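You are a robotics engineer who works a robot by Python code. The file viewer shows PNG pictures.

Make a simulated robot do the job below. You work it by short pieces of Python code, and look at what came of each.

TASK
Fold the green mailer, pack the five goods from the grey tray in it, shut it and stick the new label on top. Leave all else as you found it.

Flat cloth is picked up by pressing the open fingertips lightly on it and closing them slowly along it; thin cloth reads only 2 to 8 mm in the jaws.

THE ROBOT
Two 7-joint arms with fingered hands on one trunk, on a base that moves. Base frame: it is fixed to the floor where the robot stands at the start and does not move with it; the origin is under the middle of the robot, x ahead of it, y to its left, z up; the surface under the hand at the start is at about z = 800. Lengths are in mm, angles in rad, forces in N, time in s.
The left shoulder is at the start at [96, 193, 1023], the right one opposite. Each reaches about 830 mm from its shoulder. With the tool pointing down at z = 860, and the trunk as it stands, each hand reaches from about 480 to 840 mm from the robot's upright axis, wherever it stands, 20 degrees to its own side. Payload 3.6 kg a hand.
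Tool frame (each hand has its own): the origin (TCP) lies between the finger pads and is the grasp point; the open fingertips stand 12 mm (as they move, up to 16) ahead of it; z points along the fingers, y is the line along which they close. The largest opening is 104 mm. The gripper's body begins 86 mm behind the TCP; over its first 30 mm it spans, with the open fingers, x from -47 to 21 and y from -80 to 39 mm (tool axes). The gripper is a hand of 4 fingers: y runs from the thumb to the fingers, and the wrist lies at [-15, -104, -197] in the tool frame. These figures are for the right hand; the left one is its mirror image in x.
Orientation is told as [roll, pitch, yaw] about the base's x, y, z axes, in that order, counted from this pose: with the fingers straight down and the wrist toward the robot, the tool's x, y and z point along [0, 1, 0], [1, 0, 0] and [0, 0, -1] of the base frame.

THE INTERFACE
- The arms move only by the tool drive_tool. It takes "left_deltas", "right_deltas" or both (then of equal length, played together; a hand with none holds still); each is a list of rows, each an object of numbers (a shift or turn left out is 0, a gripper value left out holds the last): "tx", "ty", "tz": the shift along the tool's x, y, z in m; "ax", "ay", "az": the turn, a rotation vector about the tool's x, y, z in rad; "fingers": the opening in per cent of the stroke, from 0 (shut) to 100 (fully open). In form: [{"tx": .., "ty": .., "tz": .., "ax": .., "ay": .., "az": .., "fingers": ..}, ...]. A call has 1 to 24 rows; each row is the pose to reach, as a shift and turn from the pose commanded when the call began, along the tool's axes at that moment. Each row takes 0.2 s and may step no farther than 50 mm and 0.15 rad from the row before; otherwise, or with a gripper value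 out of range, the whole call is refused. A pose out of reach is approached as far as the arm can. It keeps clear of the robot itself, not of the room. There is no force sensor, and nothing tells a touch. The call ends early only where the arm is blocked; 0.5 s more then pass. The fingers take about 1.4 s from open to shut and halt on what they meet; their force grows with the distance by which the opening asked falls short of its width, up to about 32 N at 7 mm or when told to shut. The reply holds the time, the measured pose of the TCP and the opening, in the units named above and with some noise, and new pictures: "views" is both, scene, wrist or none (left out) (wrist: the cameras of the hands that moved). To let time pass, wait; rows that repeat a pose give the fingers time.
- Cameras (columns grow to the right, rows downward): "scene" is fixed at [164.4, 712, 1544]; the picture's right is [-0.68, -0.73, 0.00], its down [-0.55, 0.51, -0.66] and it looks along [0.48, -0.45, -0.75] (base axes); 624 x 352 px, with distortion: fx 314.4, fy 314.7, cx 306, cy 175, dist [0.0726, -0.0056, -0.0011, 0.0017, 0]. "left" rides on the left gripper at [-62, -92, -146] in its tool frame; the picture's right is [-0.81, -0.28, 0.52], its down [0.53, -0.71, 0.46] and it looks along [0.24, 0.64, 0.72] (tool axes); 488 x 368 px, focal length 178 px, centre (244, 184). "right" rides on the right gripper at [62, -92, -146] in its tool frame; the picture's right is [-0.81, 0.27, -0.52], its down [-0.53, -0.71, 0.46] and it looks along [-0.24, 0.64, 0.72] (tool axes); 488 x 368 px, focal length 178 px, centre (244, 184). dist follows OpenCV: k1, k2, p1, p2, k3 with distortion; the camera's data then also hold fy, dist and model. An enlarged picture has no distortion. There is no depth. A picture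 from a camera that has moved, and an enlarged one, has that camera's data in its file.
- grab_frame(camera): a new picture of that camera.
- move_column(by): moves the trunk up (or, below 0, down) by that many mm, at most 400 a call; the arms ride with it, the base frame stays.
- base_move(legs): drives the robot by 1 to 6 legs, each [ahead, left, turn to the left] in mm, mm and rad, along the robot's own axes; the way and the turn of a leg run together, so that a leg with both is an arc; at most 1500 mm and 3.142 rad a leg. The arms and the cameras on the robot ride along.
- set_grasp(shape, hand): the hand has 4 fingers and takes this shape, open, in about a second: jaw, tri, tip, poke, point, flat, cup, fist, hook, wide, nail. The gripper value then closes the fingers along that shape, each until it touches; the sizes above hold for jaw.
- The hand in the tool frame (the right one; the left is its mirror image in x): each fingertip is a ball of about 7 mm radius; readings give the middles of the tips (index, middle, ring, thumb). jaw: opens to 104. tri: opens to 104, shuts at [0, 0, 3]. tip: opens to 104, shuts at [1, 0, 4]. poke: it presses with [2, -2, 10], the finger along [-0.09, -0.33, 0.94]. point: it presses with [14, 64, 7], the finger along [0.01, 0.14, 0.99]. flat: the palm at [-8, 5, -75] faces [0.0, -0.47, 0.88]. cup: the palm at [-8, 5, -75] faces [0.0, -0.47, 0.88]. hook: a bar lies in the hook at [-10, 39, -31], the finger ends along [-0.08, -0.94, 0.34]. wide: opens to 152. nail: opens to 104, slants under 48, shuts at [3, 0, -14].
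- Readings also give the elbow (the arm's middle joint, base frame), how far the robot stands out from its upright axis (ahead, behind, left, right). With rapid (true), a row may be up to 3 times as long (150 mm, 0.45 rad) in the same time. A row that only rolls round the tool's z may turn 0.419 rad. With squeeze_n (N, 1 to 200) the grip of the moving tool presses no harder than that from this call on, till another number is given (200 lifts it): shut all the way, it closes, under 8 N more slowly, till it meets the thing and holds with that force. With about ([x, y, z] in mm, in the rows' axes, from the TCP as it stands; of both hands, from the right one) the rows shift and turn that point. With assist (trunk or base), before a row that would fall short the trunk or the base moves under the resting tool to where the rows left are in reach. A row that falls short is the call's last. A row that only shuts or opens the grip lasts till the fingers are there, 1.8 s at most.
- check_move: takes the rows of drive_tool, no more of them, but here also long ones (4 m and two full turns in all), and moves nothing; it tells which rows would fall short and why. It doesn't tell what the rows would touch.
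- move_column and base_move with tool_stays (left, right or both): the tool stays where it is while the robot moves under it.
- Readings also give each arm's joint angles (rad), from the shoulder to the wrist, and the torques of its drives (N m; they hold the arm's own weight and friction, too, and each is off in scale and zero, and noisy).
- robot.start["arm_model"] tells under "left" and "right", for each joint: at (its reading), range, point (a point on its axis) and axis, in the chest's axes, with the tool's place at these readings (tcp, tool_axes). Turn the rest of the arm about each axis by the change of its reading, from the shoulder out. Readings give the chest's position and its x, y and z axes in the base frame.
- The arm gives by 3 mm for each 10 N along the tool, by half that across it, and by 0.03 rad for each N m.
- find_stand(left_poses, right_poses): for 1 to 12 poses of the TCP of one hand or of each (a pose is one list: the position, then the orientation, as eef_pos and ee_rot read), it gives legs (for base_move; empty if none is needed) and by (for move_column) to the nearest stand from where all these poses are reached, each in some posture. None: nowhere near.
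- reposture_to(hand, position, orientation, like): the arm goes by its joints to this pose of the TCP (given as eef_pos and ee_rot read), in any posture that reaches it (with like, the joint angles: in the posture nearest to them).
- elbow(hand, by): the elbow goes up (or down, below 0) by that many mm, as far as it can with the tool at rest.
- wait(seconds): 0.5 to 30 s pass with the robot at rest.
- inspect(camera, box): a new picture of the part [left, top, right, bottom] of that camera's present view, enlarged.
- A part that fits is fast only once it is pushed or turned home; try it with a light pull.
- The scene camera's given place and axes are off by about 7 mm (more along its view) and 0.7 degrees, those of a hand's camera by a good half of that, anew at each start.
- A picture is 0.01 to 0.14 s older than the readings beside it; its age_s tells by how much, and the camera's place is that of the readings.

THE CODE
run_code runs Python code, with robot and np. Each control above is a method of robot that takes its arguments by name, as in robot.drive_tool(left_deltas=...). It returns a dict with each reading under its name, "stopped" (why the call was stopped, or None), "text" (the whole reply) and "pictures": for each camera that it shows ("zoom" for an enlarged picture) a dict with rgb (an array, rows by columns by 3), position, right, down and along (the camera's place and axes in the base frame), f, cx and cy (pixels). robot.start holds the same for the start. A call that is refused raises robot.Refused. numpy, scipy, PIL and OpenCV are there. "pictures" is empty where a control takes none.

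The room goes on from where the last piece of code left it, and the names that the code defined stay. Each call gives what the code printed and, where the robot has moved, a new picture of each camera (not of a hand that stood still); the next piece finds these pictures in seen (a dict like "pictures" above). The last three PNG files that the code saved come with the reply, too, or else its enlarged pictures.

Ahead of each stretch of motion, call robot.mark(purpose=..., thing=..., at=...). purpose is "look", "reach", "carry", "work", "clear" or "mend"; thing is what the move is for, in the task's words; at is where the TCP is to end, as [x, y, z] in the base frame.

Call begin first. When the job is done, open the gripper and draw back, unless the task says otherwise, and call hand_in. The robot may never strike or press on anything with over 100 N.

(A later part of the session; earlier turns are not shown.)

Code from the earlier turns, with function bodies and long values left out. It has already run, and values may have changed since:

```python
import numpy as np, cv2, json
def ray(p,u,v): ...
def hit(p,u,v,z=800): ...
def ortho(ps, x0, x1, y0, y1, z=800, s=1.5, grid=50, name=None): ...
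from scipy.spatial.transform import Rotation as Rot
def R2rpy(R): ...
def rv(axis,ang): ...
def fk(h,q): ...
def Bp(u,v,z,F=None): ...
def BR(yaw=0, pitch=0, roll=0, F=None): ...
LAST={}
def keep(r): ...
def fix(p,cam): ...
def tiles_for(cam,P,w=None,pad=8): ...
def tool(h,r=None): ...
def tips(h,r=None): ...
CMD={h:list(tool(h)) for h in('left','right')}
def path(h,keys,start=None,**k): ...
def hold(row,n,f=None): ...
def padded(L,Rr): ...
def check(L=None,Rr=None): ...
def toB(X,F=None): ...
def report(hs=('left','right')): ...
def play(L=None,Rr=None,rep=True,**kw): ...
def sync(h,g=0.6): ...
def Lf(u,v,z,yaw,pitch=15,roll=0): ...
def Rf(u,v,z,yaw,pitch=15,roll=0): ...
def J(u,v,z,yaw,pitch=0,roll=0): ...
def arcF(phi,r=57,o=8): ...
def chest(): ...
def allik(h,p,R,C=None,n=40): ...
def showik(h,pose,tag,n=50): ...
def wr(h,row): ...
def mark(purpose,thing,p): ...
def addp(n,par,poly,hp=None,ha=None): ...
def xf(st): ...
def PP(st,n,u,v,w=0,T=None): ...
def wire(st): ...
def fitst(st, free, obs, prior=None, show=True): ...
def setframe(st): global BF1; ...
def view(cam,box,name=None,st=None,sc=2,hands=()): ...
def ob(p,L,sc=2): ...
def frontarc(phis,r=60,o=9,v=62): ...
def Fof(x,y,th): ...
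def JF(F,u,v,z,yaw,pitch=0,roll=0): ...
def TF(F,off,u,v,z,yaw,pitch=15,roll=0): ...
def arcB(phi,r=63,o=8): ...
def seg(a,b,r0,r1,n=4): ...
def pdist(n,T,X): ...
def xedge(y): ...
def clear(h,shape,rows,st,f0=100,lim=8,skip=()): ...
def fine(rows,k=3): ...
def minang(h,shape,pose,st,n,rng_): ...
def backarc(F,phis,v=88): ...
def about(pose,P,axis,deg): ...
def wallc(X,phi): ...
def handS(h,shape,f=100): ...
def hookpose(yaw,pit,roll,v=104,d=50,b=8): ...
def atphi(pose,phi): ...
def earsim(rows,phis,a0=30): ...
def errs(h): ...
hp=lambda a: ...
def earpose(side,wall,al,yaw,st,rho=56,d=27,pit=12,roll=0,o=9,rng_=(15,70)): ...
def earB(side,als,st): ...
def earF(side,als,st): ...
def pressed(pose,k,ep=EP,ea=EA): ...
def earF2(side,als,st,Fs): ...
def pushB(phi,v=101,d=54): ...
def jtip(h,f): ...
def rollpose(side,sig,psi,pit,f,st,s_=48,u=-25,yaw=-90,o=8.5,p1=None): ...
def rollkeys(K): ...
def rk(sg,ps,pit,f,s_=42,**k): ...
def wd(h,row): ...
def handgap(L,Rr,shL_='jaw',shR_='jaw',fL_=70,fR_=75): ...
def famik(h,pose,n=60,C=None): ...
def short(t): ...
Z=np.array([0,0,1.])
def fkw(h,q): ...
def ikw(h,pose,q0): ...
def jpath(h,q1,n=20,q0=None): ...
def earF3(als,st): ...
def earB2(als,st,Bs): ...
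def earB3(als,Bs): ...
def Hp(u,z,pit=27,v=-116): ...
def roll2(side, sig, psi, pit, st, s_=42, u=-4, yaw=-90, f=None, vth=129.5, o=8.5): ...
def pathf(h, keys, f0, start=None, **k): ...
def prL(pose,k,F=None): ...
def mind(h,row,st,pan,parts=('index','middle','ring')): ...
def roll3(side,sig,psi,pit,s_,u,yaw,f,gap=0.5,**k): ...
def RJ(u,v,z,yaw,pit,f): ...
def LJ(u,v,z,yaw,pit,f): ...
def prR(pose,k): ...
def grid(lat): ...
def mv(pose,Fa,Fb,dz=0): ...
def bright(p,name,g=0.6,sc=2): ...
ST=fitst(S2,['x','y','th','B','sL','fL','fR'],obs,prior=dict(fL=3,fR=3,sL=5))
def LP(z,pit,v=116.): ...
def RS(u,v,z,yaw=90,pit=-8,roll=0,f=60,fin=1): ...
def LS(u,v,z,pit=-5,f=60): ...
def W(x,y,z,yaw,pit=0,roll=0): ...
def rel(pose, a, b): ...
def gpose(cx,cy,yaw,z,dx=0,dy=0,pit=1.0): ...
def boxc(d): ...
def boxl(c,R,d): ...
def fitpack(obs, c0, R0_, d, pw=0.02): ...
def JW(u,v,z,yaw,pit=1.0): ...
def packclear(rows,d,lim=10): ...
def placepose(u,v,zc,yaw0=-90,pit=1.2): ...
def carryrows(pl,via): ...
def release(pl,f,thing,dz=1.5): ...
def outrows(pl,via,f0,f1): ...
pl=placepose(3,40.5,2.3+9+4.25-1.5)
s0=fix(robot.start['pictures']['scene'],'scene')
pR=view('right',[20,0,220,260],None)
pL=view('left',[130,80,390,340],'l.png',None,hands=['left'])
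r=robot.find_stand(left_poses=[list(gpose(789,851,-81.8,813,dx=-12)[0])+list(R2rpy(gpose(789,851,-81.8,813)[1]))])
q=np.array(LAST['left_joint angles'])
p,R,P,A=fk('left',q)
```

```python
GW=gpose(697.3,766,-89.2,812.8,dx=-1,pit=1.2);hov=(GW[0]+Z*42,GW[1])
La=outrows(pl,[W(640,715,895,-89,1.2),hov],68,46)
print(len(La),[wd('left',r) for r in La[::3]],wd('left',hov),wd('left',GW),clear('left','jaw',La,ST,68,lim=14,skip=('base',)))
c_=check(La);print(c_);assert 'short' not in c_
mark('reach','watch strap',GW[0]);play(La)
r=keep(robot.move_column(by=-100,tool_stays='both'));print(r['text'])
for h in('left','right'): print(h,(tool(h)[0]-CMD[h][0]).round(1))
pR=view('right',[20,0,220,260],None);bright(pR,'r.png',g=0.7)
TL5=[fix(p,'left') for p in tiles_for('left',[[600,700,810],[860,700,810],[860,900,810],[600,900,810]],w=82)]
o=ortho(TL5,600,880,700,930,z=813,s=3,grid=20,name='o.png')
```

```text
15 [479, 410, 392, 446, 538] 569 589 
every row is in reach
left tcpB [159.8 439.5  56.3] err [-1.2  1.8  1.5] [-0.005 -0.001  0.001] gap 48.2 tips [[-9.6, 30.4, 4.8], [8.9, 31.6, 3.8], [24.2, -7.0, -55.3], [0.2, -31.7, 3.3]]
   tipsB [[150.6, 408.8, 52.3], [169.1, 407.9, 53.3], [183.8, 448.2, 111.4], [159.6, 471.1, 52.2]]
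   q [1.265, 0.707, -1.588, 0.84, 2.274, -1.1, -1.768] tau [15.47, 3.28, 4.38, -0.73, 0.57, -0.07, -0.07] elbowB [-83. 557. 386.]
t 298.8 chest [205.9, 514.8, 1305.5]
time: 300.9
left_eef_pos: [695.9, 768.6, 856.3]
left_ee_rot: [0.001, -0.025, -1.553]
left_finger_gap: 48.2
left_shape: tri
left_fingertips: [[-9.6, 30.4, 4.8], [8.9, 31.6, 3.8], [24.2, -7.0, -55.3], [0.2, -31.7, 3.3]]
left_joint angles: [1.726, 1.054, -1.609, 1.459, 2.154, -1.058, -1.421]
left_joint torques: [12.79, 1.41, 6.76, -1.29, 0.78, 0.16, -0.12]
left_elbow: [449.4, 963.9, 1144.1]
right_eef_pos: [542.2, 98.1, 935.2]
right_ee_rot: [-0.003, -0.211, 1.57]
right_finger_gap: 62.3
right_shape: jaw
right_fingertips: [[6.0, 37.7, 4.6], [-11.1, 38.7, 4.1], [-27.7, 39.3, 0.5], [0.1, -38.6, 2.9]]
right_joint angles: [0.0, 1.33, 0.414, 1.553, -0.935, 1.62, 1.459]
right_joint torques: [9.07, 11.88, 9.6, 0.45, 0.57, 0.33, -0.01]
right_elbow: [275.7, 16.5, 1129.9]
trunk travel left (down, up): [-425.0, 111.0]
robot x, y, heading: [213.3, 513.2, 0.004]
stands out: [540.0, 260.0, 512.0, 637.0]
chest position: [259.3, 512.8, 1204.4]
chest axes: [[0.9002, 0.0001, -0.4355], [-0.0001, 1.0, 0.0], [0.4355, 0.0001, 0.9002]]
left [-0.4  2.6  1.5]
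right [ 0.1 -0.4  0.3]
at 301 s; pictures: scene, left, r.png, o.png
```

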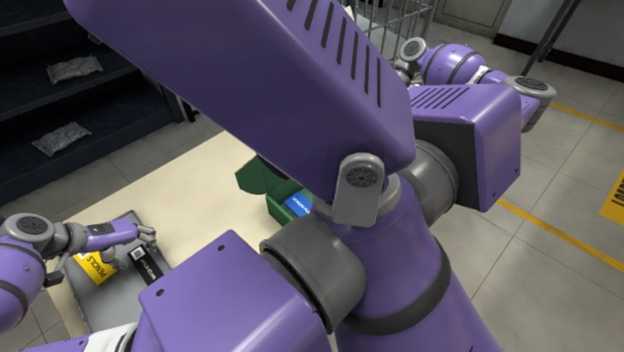

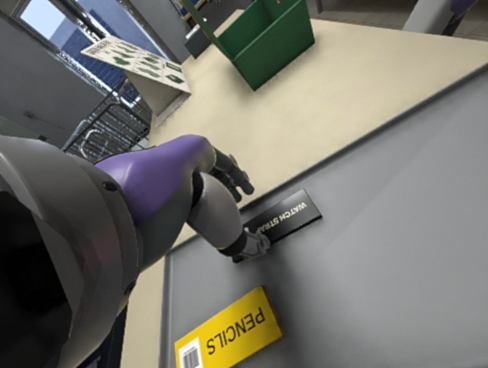

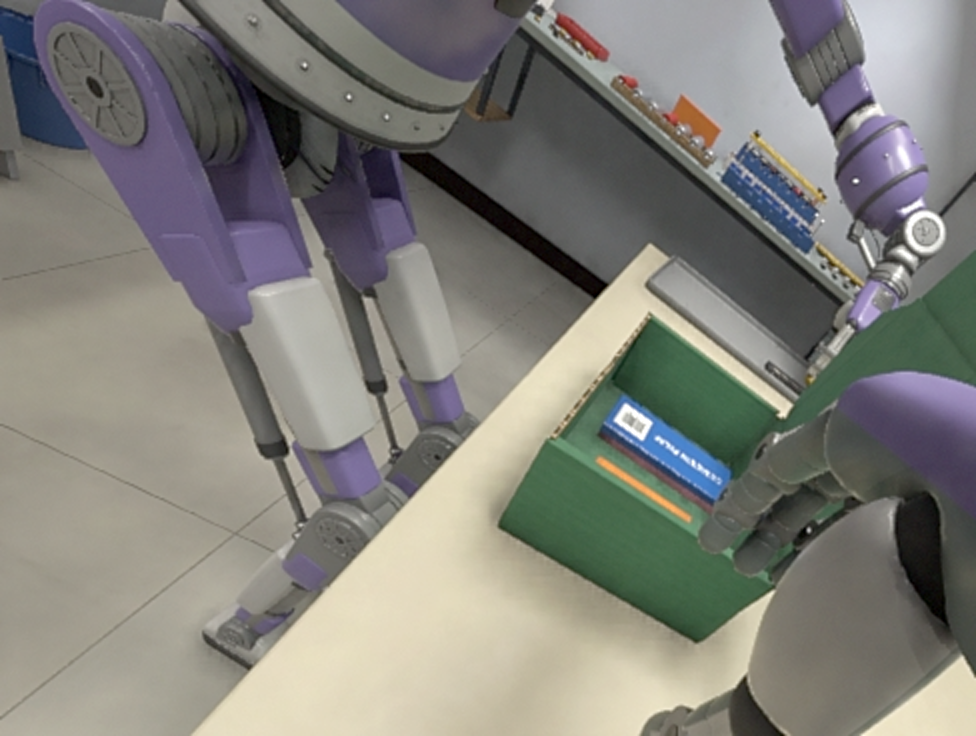

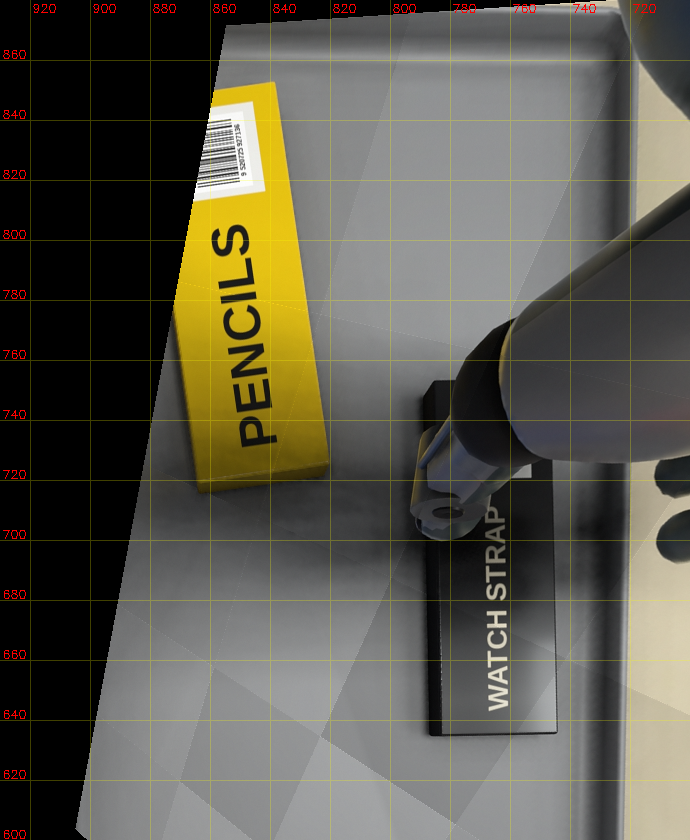

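```python
shL=np.array([277.3,705.4,1195.7]);shR=np.array([277.3,320.2,1195.7])
GW=gpose(695.5,763.8,-89.2,812.8,dx=0,pit=1.2)
L=path('left',[(GW[0]+Z*20,GW[1]),GW],v=16,blend=8,e1=2.5)
assert 'short' not in check(L)
play(L+[(GW[0],GW[1],0)],squeeze_n=8)
up=(GW[0]+Z*42+[0,2,0],GW[1])
mark('carry','watch strap',Bp(3,-42,24));play(path('left',[up],v=16,e0=2.5))
pF=view('left',[190,150,350,310],None,hands=['left']);bright(pF,'l.png',g=0.6)
```

```text
left tcpB [160.8 437.6  17. ] err [0.6 2.1 4.2] [0.003 0.    0.006] gap 37.2 tips [[-8.5, 22.8, 4.2], [8.2, 23.1, 3.3], [24.2, -7.0, -55.3], [0.4, -30.0, 2.9]]
   tipsB [[152.7, 414.5, 13.2], [169.4, 414.6, 14.1], [184.9, 446.0, 72.2], [160.7, 467.5, 13.6]]
   q [1.637, 1.011, -1.599, 1.391, 2.15, -1.007, -1.485] tau [10.88, 1.37, 4.65, 0.17, 0.38, 0.21, -0.09] elbowB [-82. 627. 324.]
t 303.0 chest [258.9, 512.7, 1204.4]
left tcpB [159.1 437.7  56.3] err [-1.1  0.2  1.5] [-0.003 -0.     0.004] gap 32.7 tips [[-9.2, 23.0, 3.6], [9.1, 21.9, 3.7], [25.5, -4.9, -65.2], [0.3, -28.1, 3.3]]
   tipsB [[150.3, 414.4, 53.3], [168.6, 415.8, 53.1], [184.5, 444.6, 121.4], [159.0, 465.7, 52.3]]
   q [1.696, 1.059, -1.566, 1.468, 2.131, -1.068, -1.405] tau [12.92, 2.91, 7.54, -0.34, 0.63, 0.06, -0.07] elbowB [-87. 636. 337.]
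t 304.5 chest [259.3, 512.8, 1204.3]
at 304 s; pictures: scene, left, l.png
```

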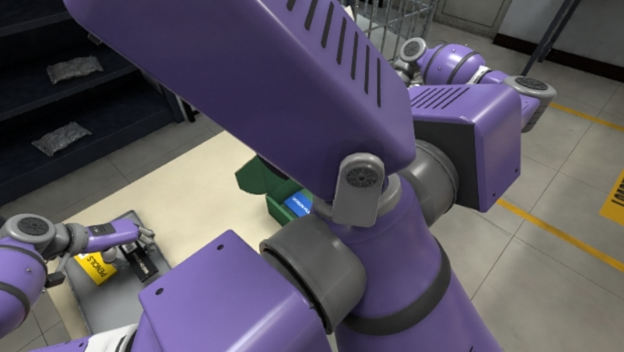

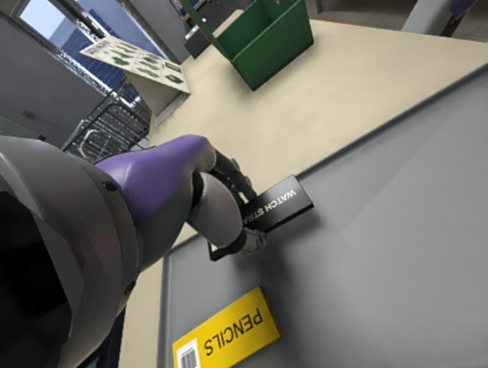

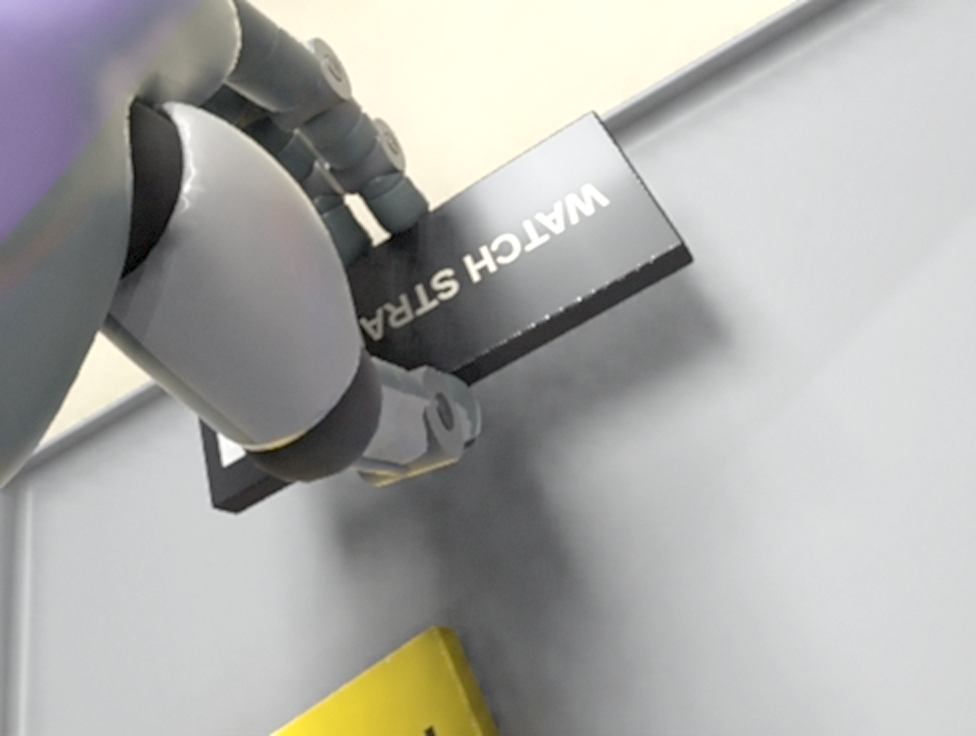

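```python
dW=(118,38.7,9.5)
c,Rp=fitpack([(pF,594,111,(-1,-1,1)),(pF,683,241,(-1,1,1)),(pF,694,260,(-1,1,-1)),(pF,213,507,(1,1,1)),(pF,236,513,(1,1,-1))],tool('left')[0]+[0,2,-8],rv([0,0,1],np.radians(1)),dW)
p,R=tool('left');print(c.round(1),(R.T@(c-p)).round(1),np.degrees(Rot.from_matrix(Rp).as_euler('xyz')).round(1))
print(((tips('left')-c)@Rp).round(1))
HELD=(R.T@(c-p),R.T@Rp)
print('flower corners',[toB(hit(pL,a/2,b/2,809.5)).round(1) for a,b in((470,176),(513,243))])
pl=placepose(3,-42,2.3+7.3+4.75-0.3)
L=carryrows(pl,[W(640,700,900,-89,1.2)])
print(toB(pl[0]).round(1),len(L),[wd('left',r) for r in L[::3]],clear('left','jaw',L,ST,50,lim=12,skip=('base',)),packclear(L,dW,14))
c_=check(L);print(c_);assert 'short' not in c_
```

```text
res [0.2 0.2 0.1 0.3 0.3]
[693.5 767.2 848.5] [-0.9 -1.4  7.8] [-0.1 -2.5  2. ]
[[ -8.5 -24.2   5.1]
 [  9.8 -23.4   4.2]
 [ 29.6   4.7  71.7]
 [  1.8  26.8   3.8]]
flower corners [array([-48.4, -68.8,   9.5]), array([-49.1, -13. ,   9.5])]
[  3.8 -43.3  21.9] 20 [479, 399, 338, 308, 356, 430, 454] thumb-table:11.5@19 {}
every row is in reach
at 304 s; pictures: scene
```

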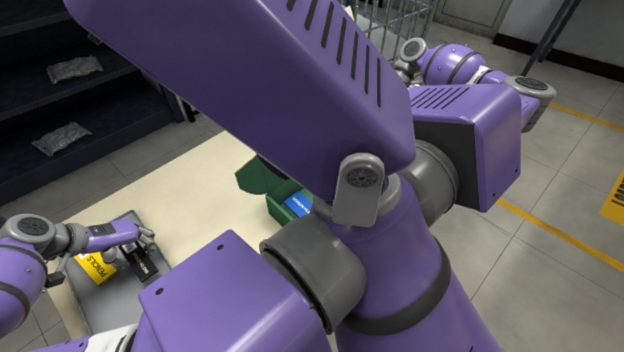

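```python
mark('carry','watch strap',pl[0]);play(L)
pL=view('left',[130,80,390,340],None,None);bright(pL,'l.png',g=0.7)
```

```text
left tcpB [  4.2 -40.9  23.7] err [0.3 2.3 1.8] [-0.004  0.002 -0.   ] gap 32.5 tips [[-9.2, 23.0, 3.6], [8.3, 22.3, 4.9], [25.6, -4.3, -66.3], [0.3, -28.1, 3.3]]
   tipsB [[-5.4, -63.8, 20.7], [12.1, -63.5, 19.3], [30.0, -35.4, 89.8], [4.9, -12.9, 19.7]]
   q [1.679, 0.003, -1.791, 1.641, 1.091, -0.723, 0.183] tau [11.96, -3.36, 6.99, 0.35, 0.02, 0.76, -0.12] elbowB [ 36. 350. 282.]
t 308.7 chest [259.8, 513.9, 1201.7]
at 309 s; pictures: scene, left, l.png
```

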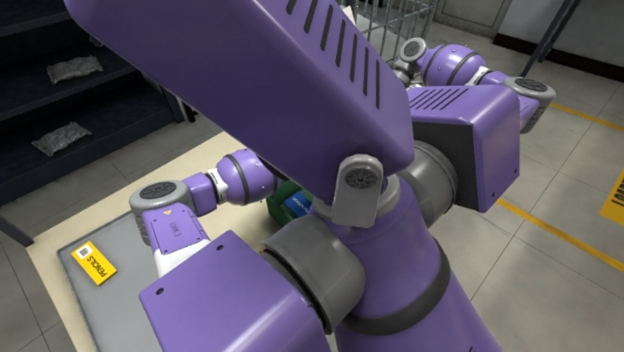

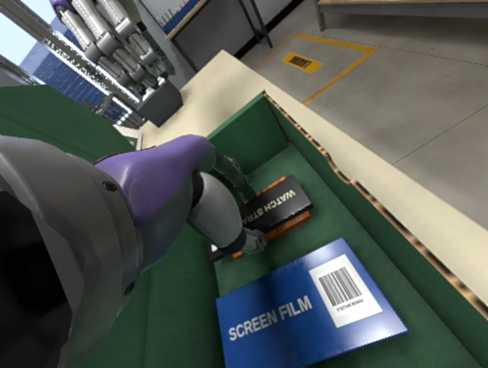

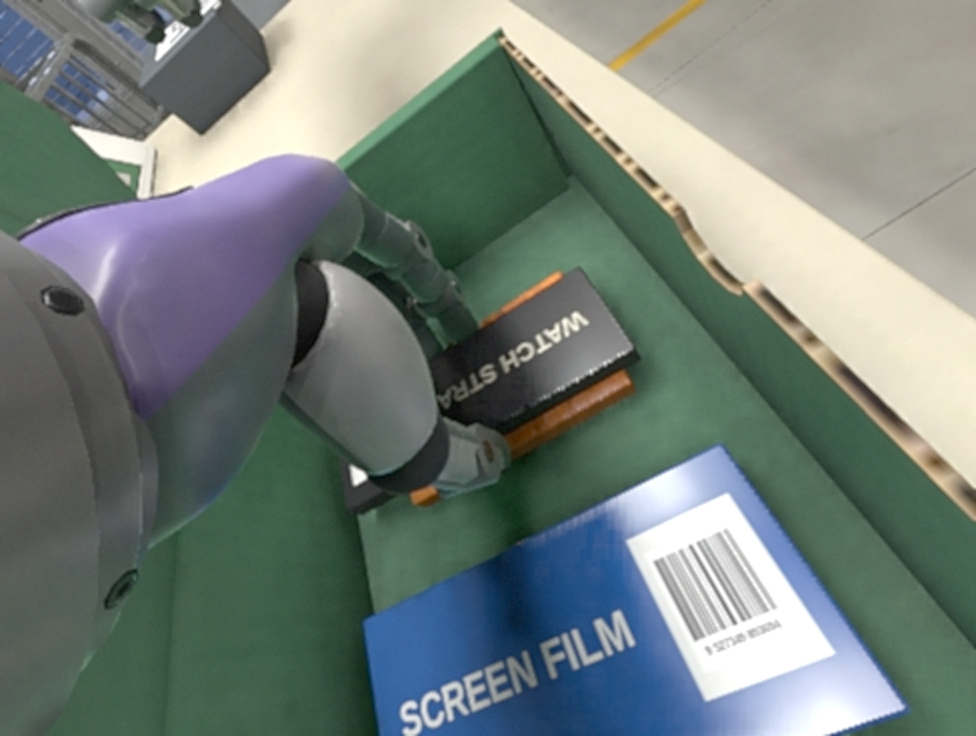

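```python
release(pl,48,'watch strap',dz=0.8)
GP=gpose(787.5,851.0,-82,812.8,dx=-16,pit=1.2);hov=(GP[0]+Z*42,GP[1])
La=outrows(pl,[W(700,760,900,-84,1.2),hov],48,58)
print(len(La),[wd('left',r) for r in La[::3]],wd('left',hov),wd('left',GP),clear('left','jaw',La,ST,48,lim=14,skip=('base',)))
c_=check(La+[GP+(None,)]);print(c_);assert 'short' not in c_
mark('reach','pencils',GP[0]);play(La)
TL6=[fix(p,'left') for p in tiles_for('left',[[700,780,810],[870,780,810],[870,900,810],[700,900,810]],w=82)]
o=ortho(TL6,680,890,760,930,z=812,s=3,grid=20,name='o.png')
pR=view('right',[100,120,260,260],'r.png',ST)
```

```text
open 50.3 [[-8.9, 31.0, 3.5], [8.8, 31.5, 4.1], [25.0, -7.3, -56.7], [1.0, -34.1, 2.9]]
19 [451, 388, 312, 335, 408, 506, 574] 574 586 
every row is in reach
left tcpB [236.5 522.6  57.4] err [0.  2.2 2.6] [-0.003  0.002 -0.001] gap 58.9 tips [[-9.6, 36.6, 3.8], [9.0, 37.3, 3.7], [25.1, -6.6, -55.5], [0.7, -38.8, 3.7]]
   tipsB [[232.0, 484.9, 54.5], [250.6, 486.8, 54.6], [260.4, 533.9, 112.7], [231.9, 561.0, 52.8]]
   q [1.716, 0.852, -1.497, 0.822, 2.222, -1.307, -1.648] tau [15.58, 2.91, 5.02, -0.9, 0.65, 0.03, -0.1] elbowB [-38. 594. 325.]
t 314.7 chest [259.9, 513.8, 1201.5]
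at 315 s; pictures: scene, left, o.png, r.png
```

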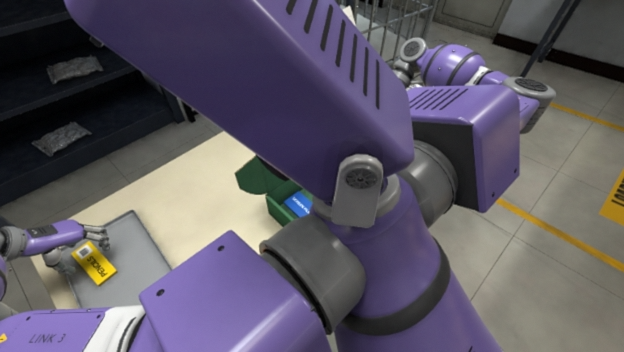

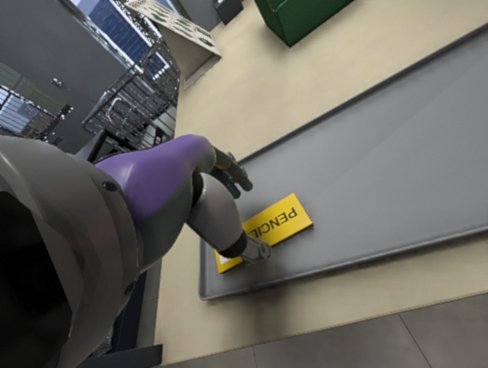

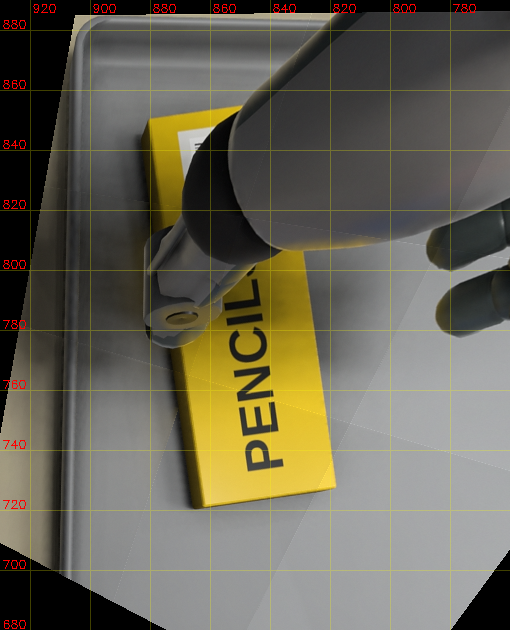

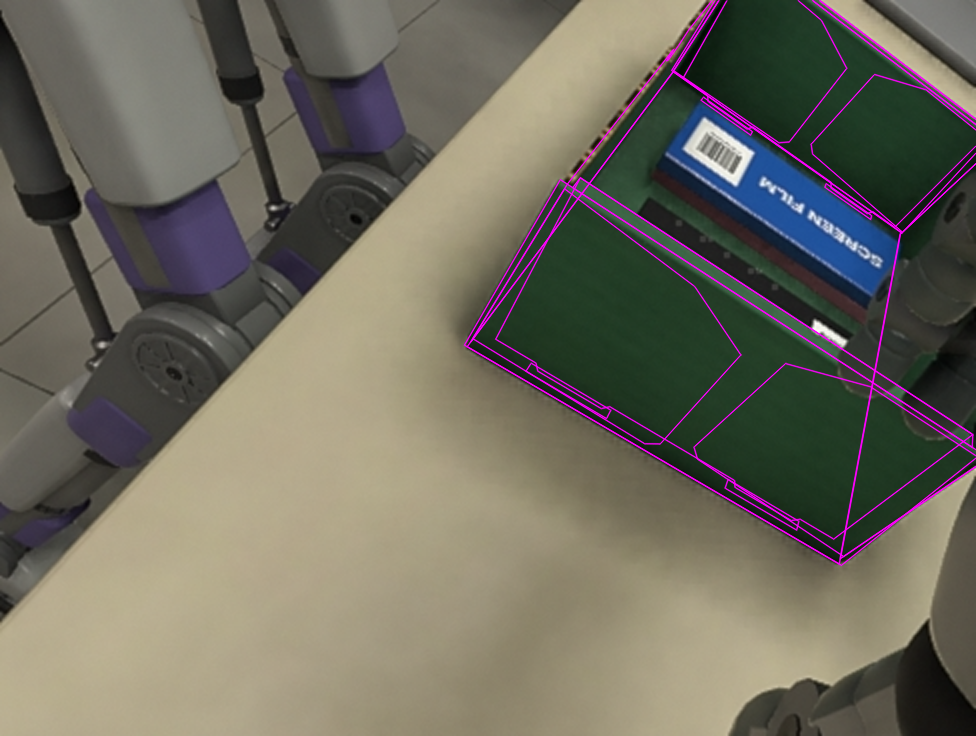

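```python
GP=gpose(788.3,848.8,-82,812.4,dx=-13,pit=1.2)
L=path('left',[(GP[0]+Z*20,GP[1]),GP],v=17,blend=8,e1=2.5)
c_=check(L);assert 'short' not in c_,c_
play(L+[(GP[0],GP[1],0)],squeeze_n=8)
up=(GP[0]+Z*42+[-3,-2,0],GP[1])
mark('carry','pencils',Bp(3,42,33));play(path('left',[up],v=16,e0=2.5))
pF=view('left',[190,150,350,310],'l.png',hands=['left'])
```

```text
left tcpB [238.5 521.   16.4] err [-1.7  2.4  4. ] [0.004 0.002 0.002] gap 38.7 tips [[-9.1, 23.9, 4.1], [9.0, 25.4, 4.5], [25.8, -6.6, -61.4], [0.4, -30.8, 2.5]]
   tipsB [[232.9, 496.0, 12.7], [251.0, 497.0, 12.3], [263.1, 532.2, 77.7], [234.6, 551.5, 13.4]]
   q [1.667, 0.764, -1.543, 0.67, 2.279, -1.283, -1.754] tau [13.96, 1.27, 4.43, -1.19, 0.72, -0.08, -0.15] elbowB [-26. 577. 306.]
t 317.9 chest [259.5, 514.1, 1200.8]
left tcpB [236.6 519.1  54.4] err [-0.6  2.5  0. ] [0.002 0.003 0.   ] gap 38.7 tips [[-9.1, 23.9, 4.1], [9.0, 25.4, 4.5], [25.8, -5.0, -65.9], [0.4, -30.8, 2.5]]
   tipsB [[230.9, 494.1, 50.8], [249.0, 495.1, 50.3], [261.5, 528.8, 120.1], [232.8, 549.6, 51.3]]
   q [1.728, 0.855, -1.529, 0.84, 2.239, -1.288, -1.644] tau [15.59, 2.34, 5.61, -1.13, 0.79, -0.02, -0.07] elbowB [-40. 596. 327.]
t 319.3 chest [259.8, 514.2, 1200.8]
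at 319 s; pictures: scene, left, l.png
```

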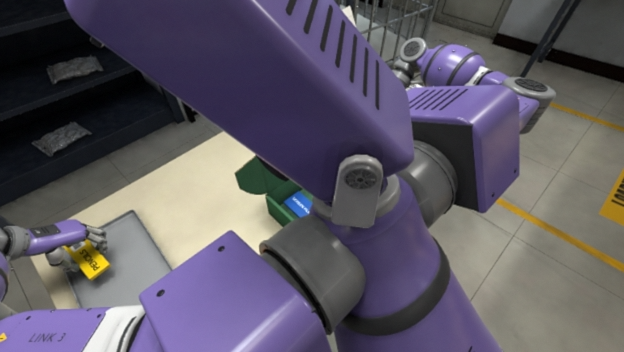

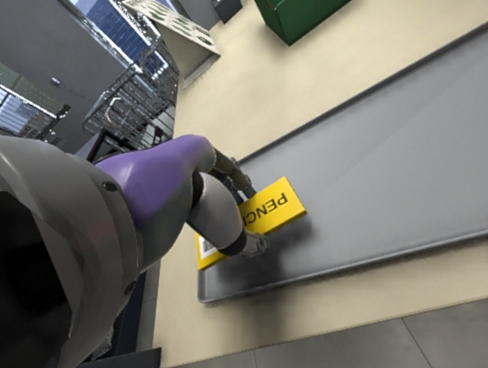

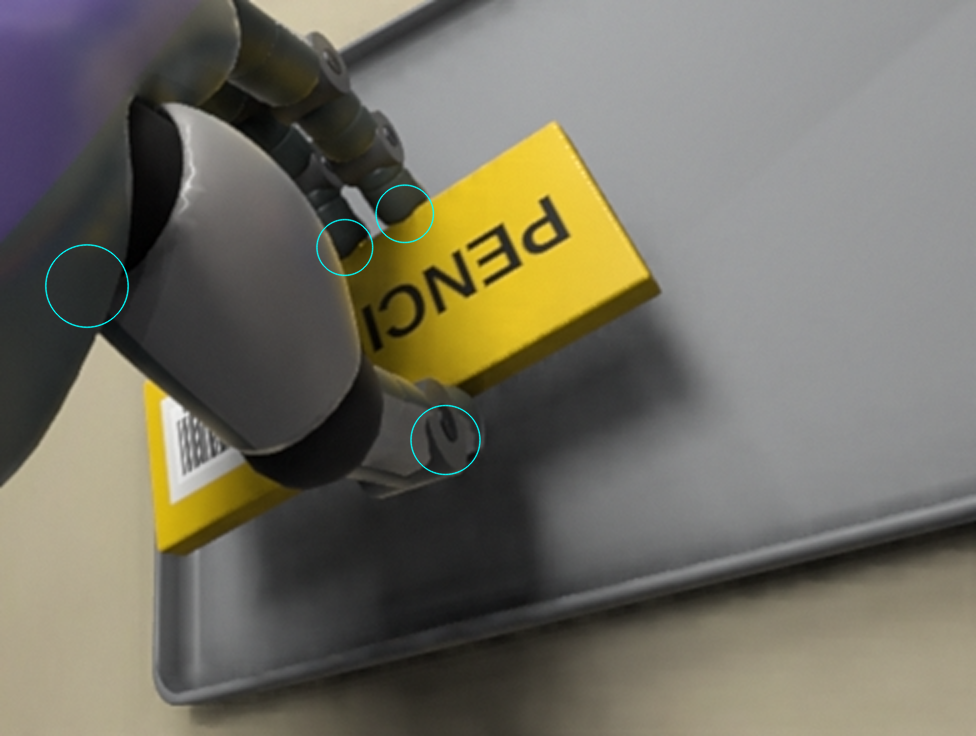

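```python
dP=(129.5,44,8.5)
c,Rp=fitpack([(pF,554,121,(-1,-1,1)),(pF,652,274,(-1,1,1)),(pF,661,292,(-1,1,-1)),(pF,159,550,(1,1,1)),(pF,183,554,(1,1,-1)),(pF,145,381,(1,-1,1))],tool('left')[0]+[13,2,-8],rv([0,0,1],np.radians(8)),dP)
p,R=tool('left');print(c.round(1),(R.T@(c-p)).round(1),np.degrees(Rot.from_matrix(Rp).as_euler('xyz')).round(1))
print(((tips('left')-c)@Rp).round(1))
HELD=(R.T@(c-p),R.T@Rp)
pl=placepose(1.5,40.5,2.3+9+8.5+4.25-0.3)
L=carryrows(pl,[W(700,770,900,-84,1.2)])
print(toB(pl[0]).round(1),len(L),[wd('left',r) for r in L[::3]],clear('left','jaw',L,ST,55,lim=12,skip=('base',)),packclear(L,dP,14))
c_=check(L);print(c_);assert 'short' not in c_
assert min([v[0] for v in packclear(L,dP,14).values()]+[14])>7
mark('carry','pencils',pl[0]);play(L)
pL=view('left',[130,80,390,340],None,None);bright(pL,'l.png',g=0.7)
```

```text
res [0.5 0.6 0.3 0.2 0.3 0.5]
[785.  848.5 846.7] [13.3  0.7  7.7] [0.2 1.  7.3]
[[-22.1 -23.4   3.7]
 [ -4.  -24.7   3.6]
 [ 11.4   7.4  73.6]
 [-13.3  31.5   4.3]]
[-11.8  41.2  31.4] 21 [566, 483, 401, 336, 296, 332, 377]  {'F': (11.8, 17), 'B': (11.0, 20)}
every row is in reach
left tcpB [-11.7  42.9  33.3] err [0.1 1.7 1.9] [-0.005 -0.003  0.002] gap 39.3 tips [[-7.8, 24.7, 4.4], [9.6, 24.1, 3.3], [24.8, -4.3, -65.9], [-1.1, -31.4, 2.6]]
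   tipsB [[-19.2, 18.0, 29.5], [-1.8, 18.9, 30.7], [12.8, 49.2, 99.1], [-13.2, 74.2, 29.9]]
   q [1.686, 0.272, -1.798, 1.97, 0.948, -0.77, 0.305] tau [12.23, -2.86, 6.83, 0.69, -0.08, 0.62, -0.02] elbowB [ 31. 435. 280.]
t 323.9 chest [259.7, 514.2, 1200.3]
at 324 s; pictures: scene, left, l.png
```

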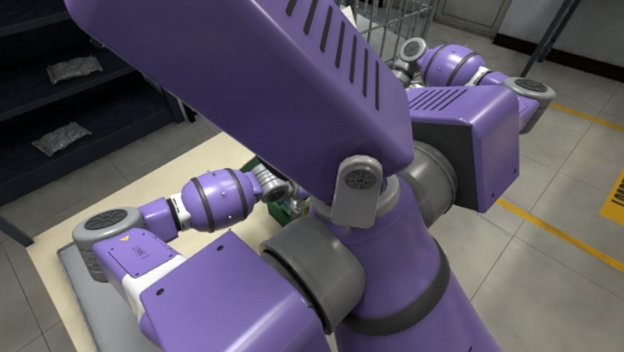

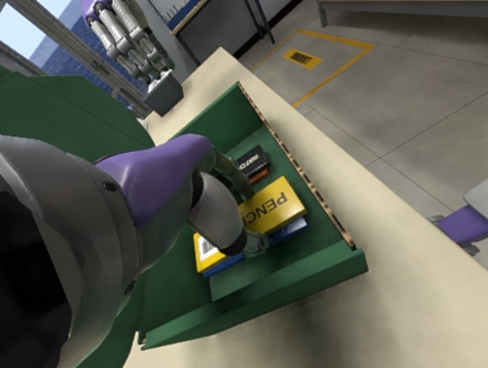

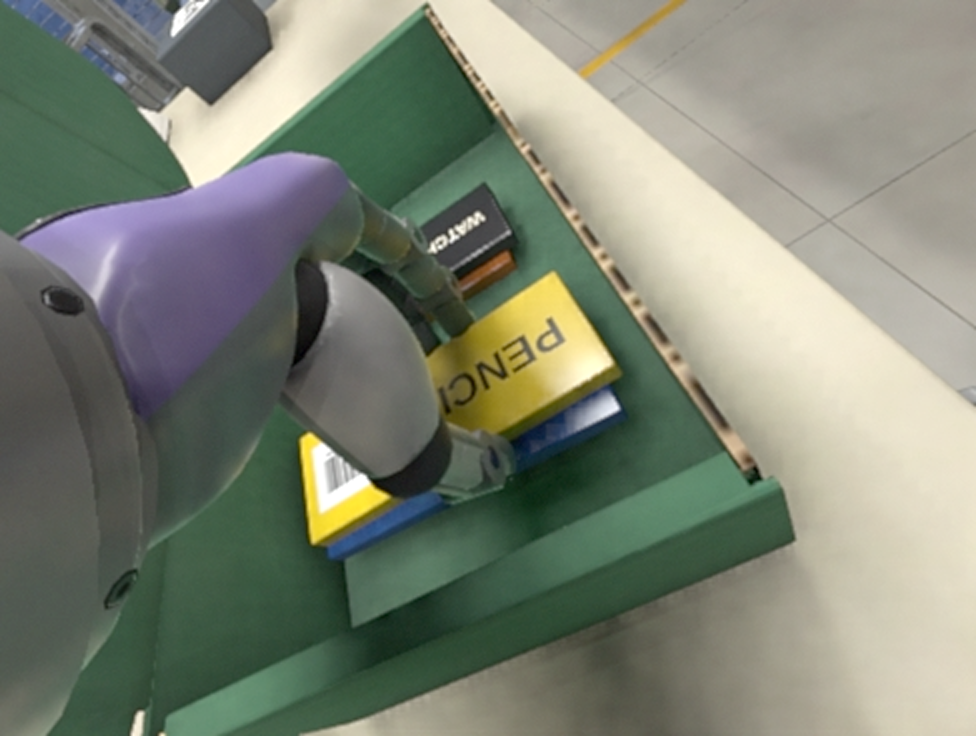

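```python
release(pl,54,'pencils',dz=0.8)
b=toB(pl[0]);R=pl[1]
La=path('left',[(Bp(b[0],b[1],75),R),(Bp(b[0]-2,b[1]+10,118),R),(Bp(-15,185,150),BR(-80,0,0))],v=40,blend=30,e0=2,e1=2.5)
print(clear('left','jaw',La,ST,54,lim=14,skip=('base',)));assert 'short' not in check(La)
mark('clear','pencils',La[-1][0]);play(La)
pL=view('left',[130,60,350,280],None,None);bright(pL,'l.png',g=0.7)
pR=view('right',[160,60,320,220],'r.png',ST)
```

```text
open 56.1 [[-7.3, 35.2, 5.1], [9.3, 35.4, 3.6], [24.5, -7.3, -56.0], [0.2, -35.0, 3.0]]

left tcpB [-16.2 188.4 153.2] err [-1.2  3.4  3.2] [ 0.    -0.001 -0.005] gap 56.1 tips [[-7.3, 35.2, 5.1], [9.3, 35.4, 3.6], [24.5, -7.3, -56.0], [0.2, -35.0, 3.0]]
   tipsB [[-17.5, 152.5, 148.1], [-1.1, 155.1, 149.6], [6.6, 199.7, 209.2], [-21.9, 222.9, 150.2]]
   q [1.923, 0.805, -1.653, 2.461, 1.206, -0.909, 0.335] tau [10.28, -1.14, 5.96, -0.62, 0.1, 0.59, -0.02] elbowB [-18. 583. 366.]
t 327.5 chest [259.6, 514.0, 1201.3]
at 328 s; pictures: scene, left, l.png, r.png
```

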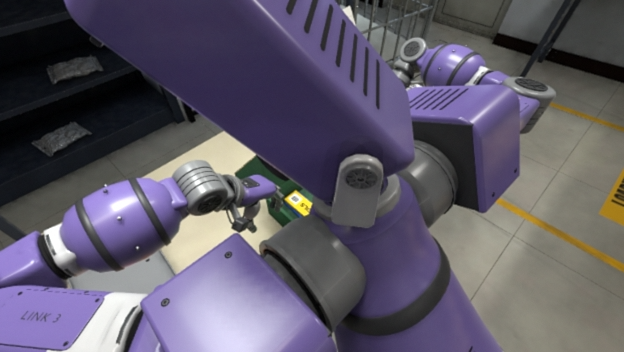

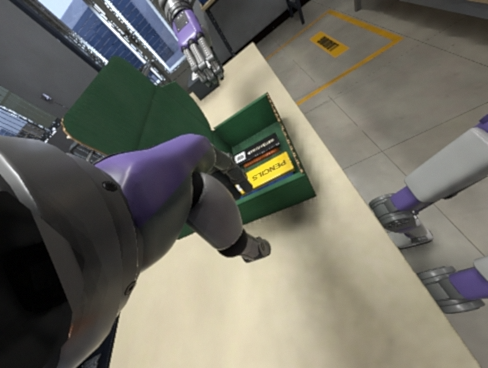

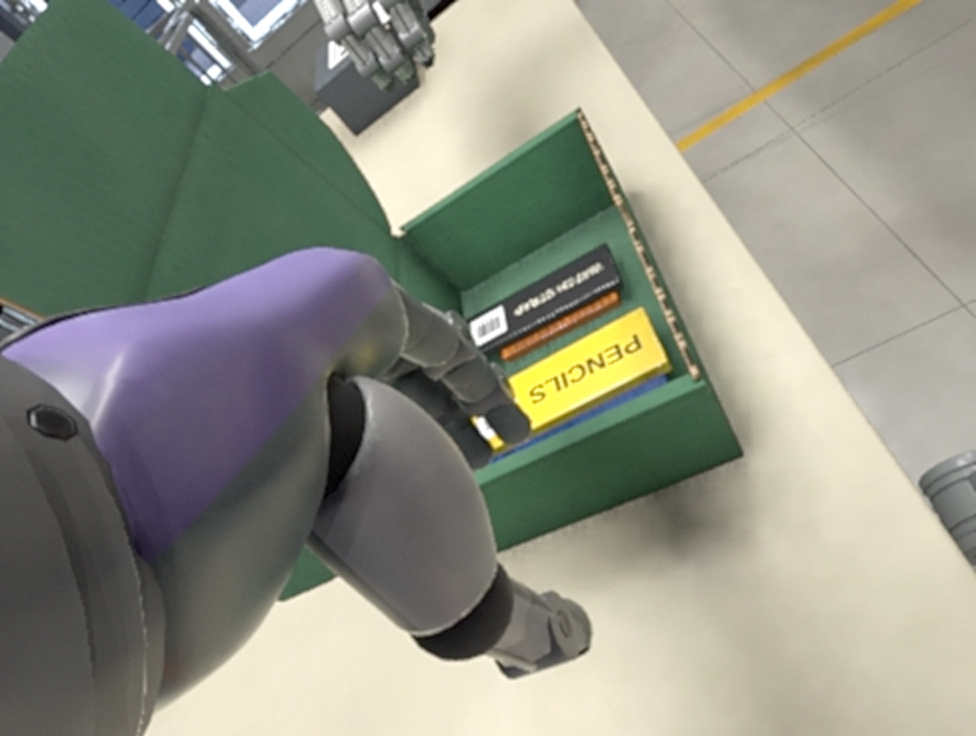

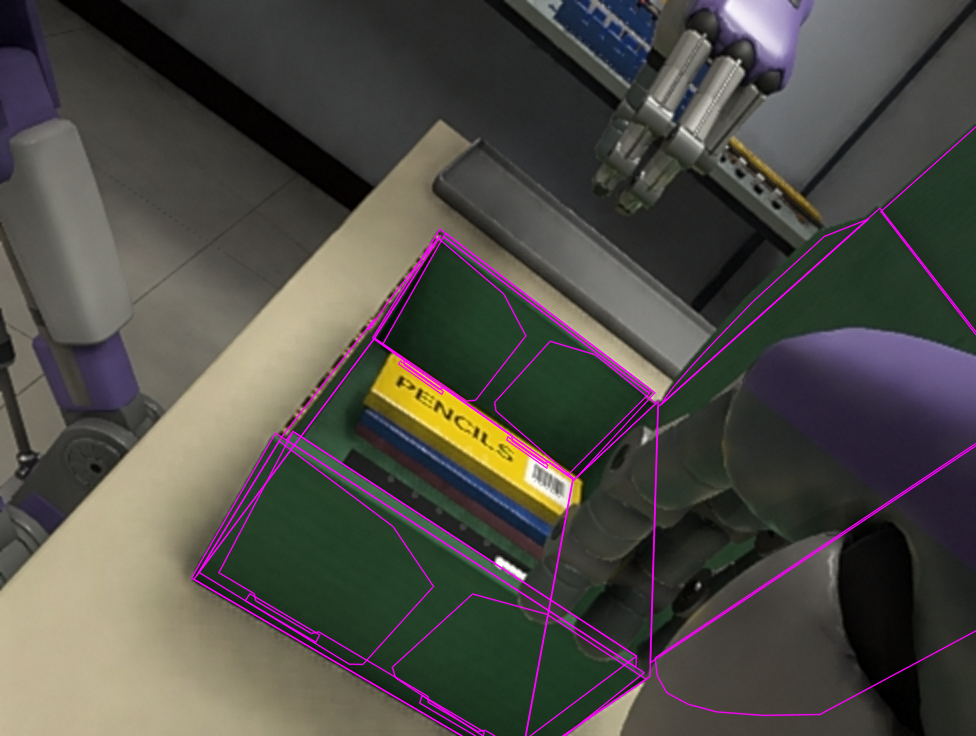

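```python
HN={1:'left',-1:'right'}
def HR(sg,psi,tilt=20): return BR(sg*psi,0,-sg*(90-tilt))
def stl(phi,al=0,th=0,B=None,st=None):
    s=dict(st or ST);s['B']=s['B'] if B is None else B;s['lid']=180-s['B']-phi;s['fL']=s['fR']=al;s['tuck']=th;return s
SP,DP=106,43
def fpt(sg,s,w,sp=None,dp=None): return PP(s,'fL' if sg>0 else 'fR',154+(sp or SP),sg*(109+(dp or DP)),w)
def pinch(sg,s,psi,tilt=20,**k):
    R=HR(sg,psi,tilt);return fpt(sg,s,-1.25,**k)-R@[0,0,3.5],R
def pushf(sg,s,psi,f,tilt=20,**k):
    R=HR(sg,psi,tilt);return fpt(sg,s,-9,**k)-R@[0,7+0.52*f,3.8],R
C0=chest();CN=(C0[0]+np.array([50-213.3,328-513.2,0]),C0[1])
for sg in(1,-1):
    h=HN[sg];print(h,LAST[h+'_joint angles'])
    for nm,P_ in(('now',tool(h)),('pinch',pinch(sg,stl(93),20)),('end',pushf(sg,stl(35,100),30,70))):
        print(nm,toB(P_[0]).round());famik(h,P_,n=50,C=CN)
```

```text
left [1.923, 0.805, -1.653, 2.461, 1.206, -0.909, 0.335]
now [-16. 188. 153.]
   0.03 [ 1.03  0.43 -0.05  1.81  1.21 -1.98 -0.83] [-243.  323.  169.]
   0.50 [ 1.19  0.86 -0.54  1.81  1.57 -1.5  -0.74] [-259.  421.  249.]
   0.70 [ 1.64  1.08 -1.21  1.81  1.84 -1.15 -0.79] [-259.  456.  338.]
   0.70 [ 1.99  1.1  -1.66  1.81  2.   -0.99 -0.86] [-255.  459.  384.]
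   0.03 [-1.12  2.04  1.44  1.81  2.02 -0.97 -0.87] [-254.  459.  388.]
   0.21 [ 2.51  0.98 -2.36  1.81  2.38 -0.73 -1.09] [-242.  441.  463.]
   0.03 [-0.43  2.36  0.42  1.81  2.83 -0.6  -1.44] [-227.  406.  518.]
   0.10 [ 1.03  0.5  -0.11  1.81 -1.87  1.91  2.34] [-247.  341.  178.]
   0.58 [ 1.25  0.92 -0.65  1.81 -1.52  1.43  2.4 ] [-260.  431.  266.]
   0.69 [ 1.85  1.1  -1.48  1.81 -1.2   1.05  2.31] [-256.  459.  366.]
   0.61 [ 2.22  1.08 -1.95  1.81 -1.02  0.88  2.22] [-251.  456.  415.]
   0.03 [ 2.62  0.9  -2.54  1.81 -0.58  0.66  1.91] [-236.  427.  489.]
   0.03 [ 2.53 -0.37  2.4   1.81  1.53  1.46  0.5 ] [-151.   99.  519.]
   0.11 [-0.38  2.46  0.3   1.81 -0.06  0.58  1.5 ] [-220.  384.  538.]
pinch [ 88. 155. 187.]
   0.19 [ 0.83 -0.21  0.54  1.92  0.73 -1.44  0.4 ] [-285.  143.  115.]
   0.59 [ 0.74  0.84 -0.37  1.92  0.96 -0.5   1.3 ] [-334.  419.  193.]
   0.59 [ 1.22  1.14 -1.09  1.92  0.28 -0.22  2.31] [-305.  467.  292.]
   0.07 [ 1.8   1.17 -1.8   1.92 -0.59 -0.27 -2.93] [-279.  470.  353.]
   0.54 [ 0.69  0.14  0.24  1.92 -2.24  1.14 -2.45] [-323.  244.   99.]
   0.03 [ 0.95 -0.37  0.73  1.92 -2.53  1.57 -2.91] [-261.   99.  141.]
   0.59 [ 0.73  0.83 -0.35  1.92 -2.17  0.52 -1.86] [-335.  417.  190.]
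   0.42 [ 0.96  1.05 -0.75  1.92 -2.44  0.3  -1.38] [-319.  455.  253.]
   0.03 [ 1.2   1.14 -1.07  1.92 -2.83  0.23 -0.88] [-306.  466.  290.]
   0.03 [ 1.57  1.18 -1.52  1.92  2.83  0.23 -0.14] [-290.  471.  330.]
   0.48 [ 1.99  1.15 -2.04  1.92  2.38  0.32  0.44] [-269.  467.  374.]
end [-69.  92. 106.]
   0.17 [-0.02  0.01  0.04  2.35  0.64 -0.69  0.75] [-539.  199.  102.]
   0.17 [-0.01  0.33 -0.13  2.35  0.31 -0.53  1.29] [-527.  292.  115.]
   0.17 [ 0.04  0.55 -0.27  2.35 -0.03 -0.5   1.77] [-504.  350.  134.]
   0.17 [ 0.14  0.76 -0.45  2.35 -0.37 -0.55  2.25] [-468.  400.  162.]
   0.17 [ 0.52  1.05 -0.94  2.35 -0.69 -0.75  2.81] [-392.  453.  218.]
   0.17 [-0.02 -0.03  0.06  2.35 -2.48  0.72 -2.45] [-538.  185.  102.]
   0.03 [-0.01  0.33 -0.13  2.35 -2.83  0.53 -1.86] [-527.  292.  114.]
   0.03 [ 0.11  0.72 -0.41  2.35  2.83  0.53 -0.99] [-476.  391.  155.]
   0.17 [ 0.4   0.99 -0.79  2.35  2.5   0.7  -0.44] [-412.  444.  204.]
   0.17 [ 0.85  1.12 -1.32  2.35  2.38  0.87 -0.15] [-352.  463.  247.]
right [-0.003, 1.33, 0.424, 1.557, -0.935, 1.623, 1.463]
now [   6. -230.  134.]
   0.06 [ 1.07  0.51  0.    1.46  1.42 -1.94 -1.2 ] [-242. -343.  186.]
   0.48 [ 1.21  0.88 -0.56  1.46  1.86 -1.52 -1.23] [-260. -423.  256.]
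   0.71 [ 1.52  1.05 -1.12  1.46  2.16 -1.29 -1.34] [-259. -448.  318.]
   0.03 [-1.12  2.07  1.3   1.46  2.5  -1.1  -1.53] [-247. -451.  384.]
   0.03 [ 2.12 -0.25  1.99  1.46 -1.38 -1.98 -2.72] [-113. -139.  410.]
   0.04 [-0.81  2.17  0.8   1.46  2.82 -1.   -1.74] [-232. -437.  432.]
   0.03 [ 2.34  0.97 -2.36  1.46  2.83 -1.   -1.75] [-231. -437.  433.]
   0.03 [-0.8   2.17  0.79  1.46  2.83 -1.   -1.75] [-231. -437.  433.]
   0.03 [ 1.07  0.47  0.04  1.46 -1.76  1.98  1.93] [-239. -335.  183.]
   0.41 [ 1.16  0.82 -0.45  1.46 -1.36  1.59  1.93] [-259. -412.  240.]
   0.73 [ 1.55  1.05 -1.16  1.46 -0.97  1.27  1.79] [-258. -449.  322.]
   0.03 [-1.12  2.07  1.3   1.46 -0.64  1.1   1.61] [-247. -451.  384.]
   0.61 [ 2.09  1.06 -1.96  1.46 -0.58  1.07  1.57] [-245. -450.  394.]
   0.03 [ 2.12 -0.25  1.99  1.46  1.76  1.98  0.42] [-113. -139.  410.]
   0.27 [-0.89  2.13  0.93  1.46 -0.42  1.02  1.46] [-237. -443.  418.]
   0.10 [ 2.4  -0.04  2.47  1.46  1.36  1.6   0.42] [-123. -199.  486.]
pinch [  88. -155.  187.]
   0.48 [ 0.71  0.08  0.29  1.92  0.89 -1.19  0.64] [-318. -225.   99.]
   0.03 [ 0.96 -0.37  0.74  1.92  0.6  -1.57  0.23] [-259.  -97.  142.]
   0.60 [ 0.69  0.73 -0.24  1.92  1.01 -0.61  1.15] [-339. -394.  168.]
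   0.60 [ 0.9   1.02 -0.65  1.92  0.81 -0.33  1.61] [-324. -447.  241.]
   0.56 [ 1.29  1.16 -1.18  1.92  0.16 -0.21  2.45] [-303. -467.  301.]
   0.03 [ 1.55  1.18 -1.5   1.92 -0.29 -0.22  2.97] [-292. -469.  328.]
   0.03 [ 1.76  1.18 -1.75  1.92 -0.56 -0.25 -2.97] [-283. -469.  349.]
   0.25 [-0.65  2.31  0.35  1.92 -1.02 -0.68 -2.09] [-214. -415.  466.]
   0.60 [ 0.67  0.23  0.17  1.92 -2.2   1.06 -2.39] [-329. -268.  103.]
   0.15 [ 0.86 -0.25  0.59  1.92 -2.44  1.47 -2.78] [-279. -130.  120.]
   0.60 [ 0.71  0.78 -0.3   1.92 -2.14  0.56 -1.93] [-338. -406.  180.]
   0.06 [ 1.2   1.14 -1.06  1.92 -2.8   0.22 -0.91] [-308. -464.  289.]
   0.03 [ 1.56  1.18 -1.52  1.92  2.83  0.22 -0.14] [-291. -469.  330.]
   0.19 [-0.96  2.05  0.85  1.92  2.24  0.4   0.67] [-257. -458.  399.]
   0.03 [ 2.35 -0.27  2.54  1.92  2.57  1.6   1.94] [-125. -125.  467.]
end [-69. -92. 106.]
   0.17 [-0.02 -0.05  0.08  2.35  0.69 -0.74  0.67] [-538. -178.  102.]
   0.17 [ 0.01  0.43 -0.18  2.35  0.19 -0.51  1.47] [-520. -315.  122.]
   0.17 [ 0.12  0.74 -0.41  2.35 -0.32 -0.53  2.18] [-475. -393.  158.]
   0.17 [ 0.48  1.04 -0.89  2.35 -0.68 -0.73  2.78] [-399. -449.  216.]
   0.17 [-0.02  0.14 -0.02  2.35 -2.59  0.62 -2.22] [-538. -233.  104.]
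   0.03 [ 0.04 -0.37  0.26  2.35 -2.35  0.98 -2.82] [-515.  -85.  113.]
   0.03 [-0.01  0.35 -0.13  2.35 -2.83  0.53 -1.84] [-527. -293.  116.]
   0.03 [ 0.12  0.73 -0.4   2.35  2.83  0.53 -0.98] [-476. -391.  157.]
   0.17 [ 0.6   1.08 -1.03  2.35  2.43  0.78 -0.28] [-383. -455.  227.]
at 328 s; pictures: none, as the robot has not moved
```

```python
mark('reach','lid of the green mailer',tool('left')[0])
r=robot.base_move(legs=[[-168,-185,0]],tool_stays='both');keep(r)
print(r['text'])
for h in('left','right'):
    print(h,(tool(h)[0]-CMD[h][0]).round(1));CMD[h]=list(tool(h))
def upsh():
    global shL,shR
    C=chest();shL=C[0]+C[1]@[20,192.6,0];shR=C[0]+C[1]@[20,-192.6,0]
upsh();print(shL,shR)
pS=view('scene',[220,70,400,260],'s.png',ST)
pR=view('right',[160,40,420,260],'r.png',ST)
pL=view('left',[40,0,340,260],'l.png',ST)
```

```text
time: 329.2
left_eef_pos: [518.2, 517.1, 952.6]
left_ee_rot: [0.0, -0.001, -1.393]
left_finger_gap: 56.1
left_shape: tri
left_fingertips: [[-7.3, 35.2, 5.1], [9.3, 35.4, 3.6], [24.5, -7.3, -56.0], [0.2, -35.0, 3.0]]
left_joint angles: [1.934, 0.906, -1.653, 2.4, 1.335, -0.867, 0.143]
left_joint torques: [10.91, -1.36, 6.22, 0.14, 0.04, 0.61, -0.05]
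left_elbow: [466.0, 904.3, 1173.0]
right_eef_pos: [542.7, 97.9, 934.4]
right_ee_rot: [-0.001, -0.211, 1.57]
right_finger_gap: 62.3
right_shape: jaw
right_fingertips: [[6.0, 37.7, 4.6], [-11.1, 38.7, 4.1], [-27.7, 39.3, 0.5], [0.1, -38.6, 2.9]]
right_joint angles: [0.199, 1.457, 0.093, 1.583, -0.82, 1.463, 1.452]
right_joint torques: [10.19, 12.33, 10.02, 0.26, 0.57, 0.37, -0.03]
right_elbow: [272.2, -15.3, 1155.4]
trunk travel left (down, up): [-426.0, 111.0]
robot x, y, heading: [189.0, 488.4, -0.0]
stands out: [408.0, 260.0, 484.0, 614.0]
chest position: [234.3, 486.6, 1202.3]
chest axes: [[0.8993, 0.0003, -0.4374], [-0.0002, 1.0, 0.0002], [0.4374, -0.0001, 0.8993]]
cut short: leg 1
left [-2.4  4.   2.6]
right [ 0.6 -0.6 -0.5]
[ 252.24443922  679.2056646  1193.59281525] [ 252.32649394  294.00568188 1193.51170423]
at 329 s; pictures: scene, s.png, r.png, l.png
```

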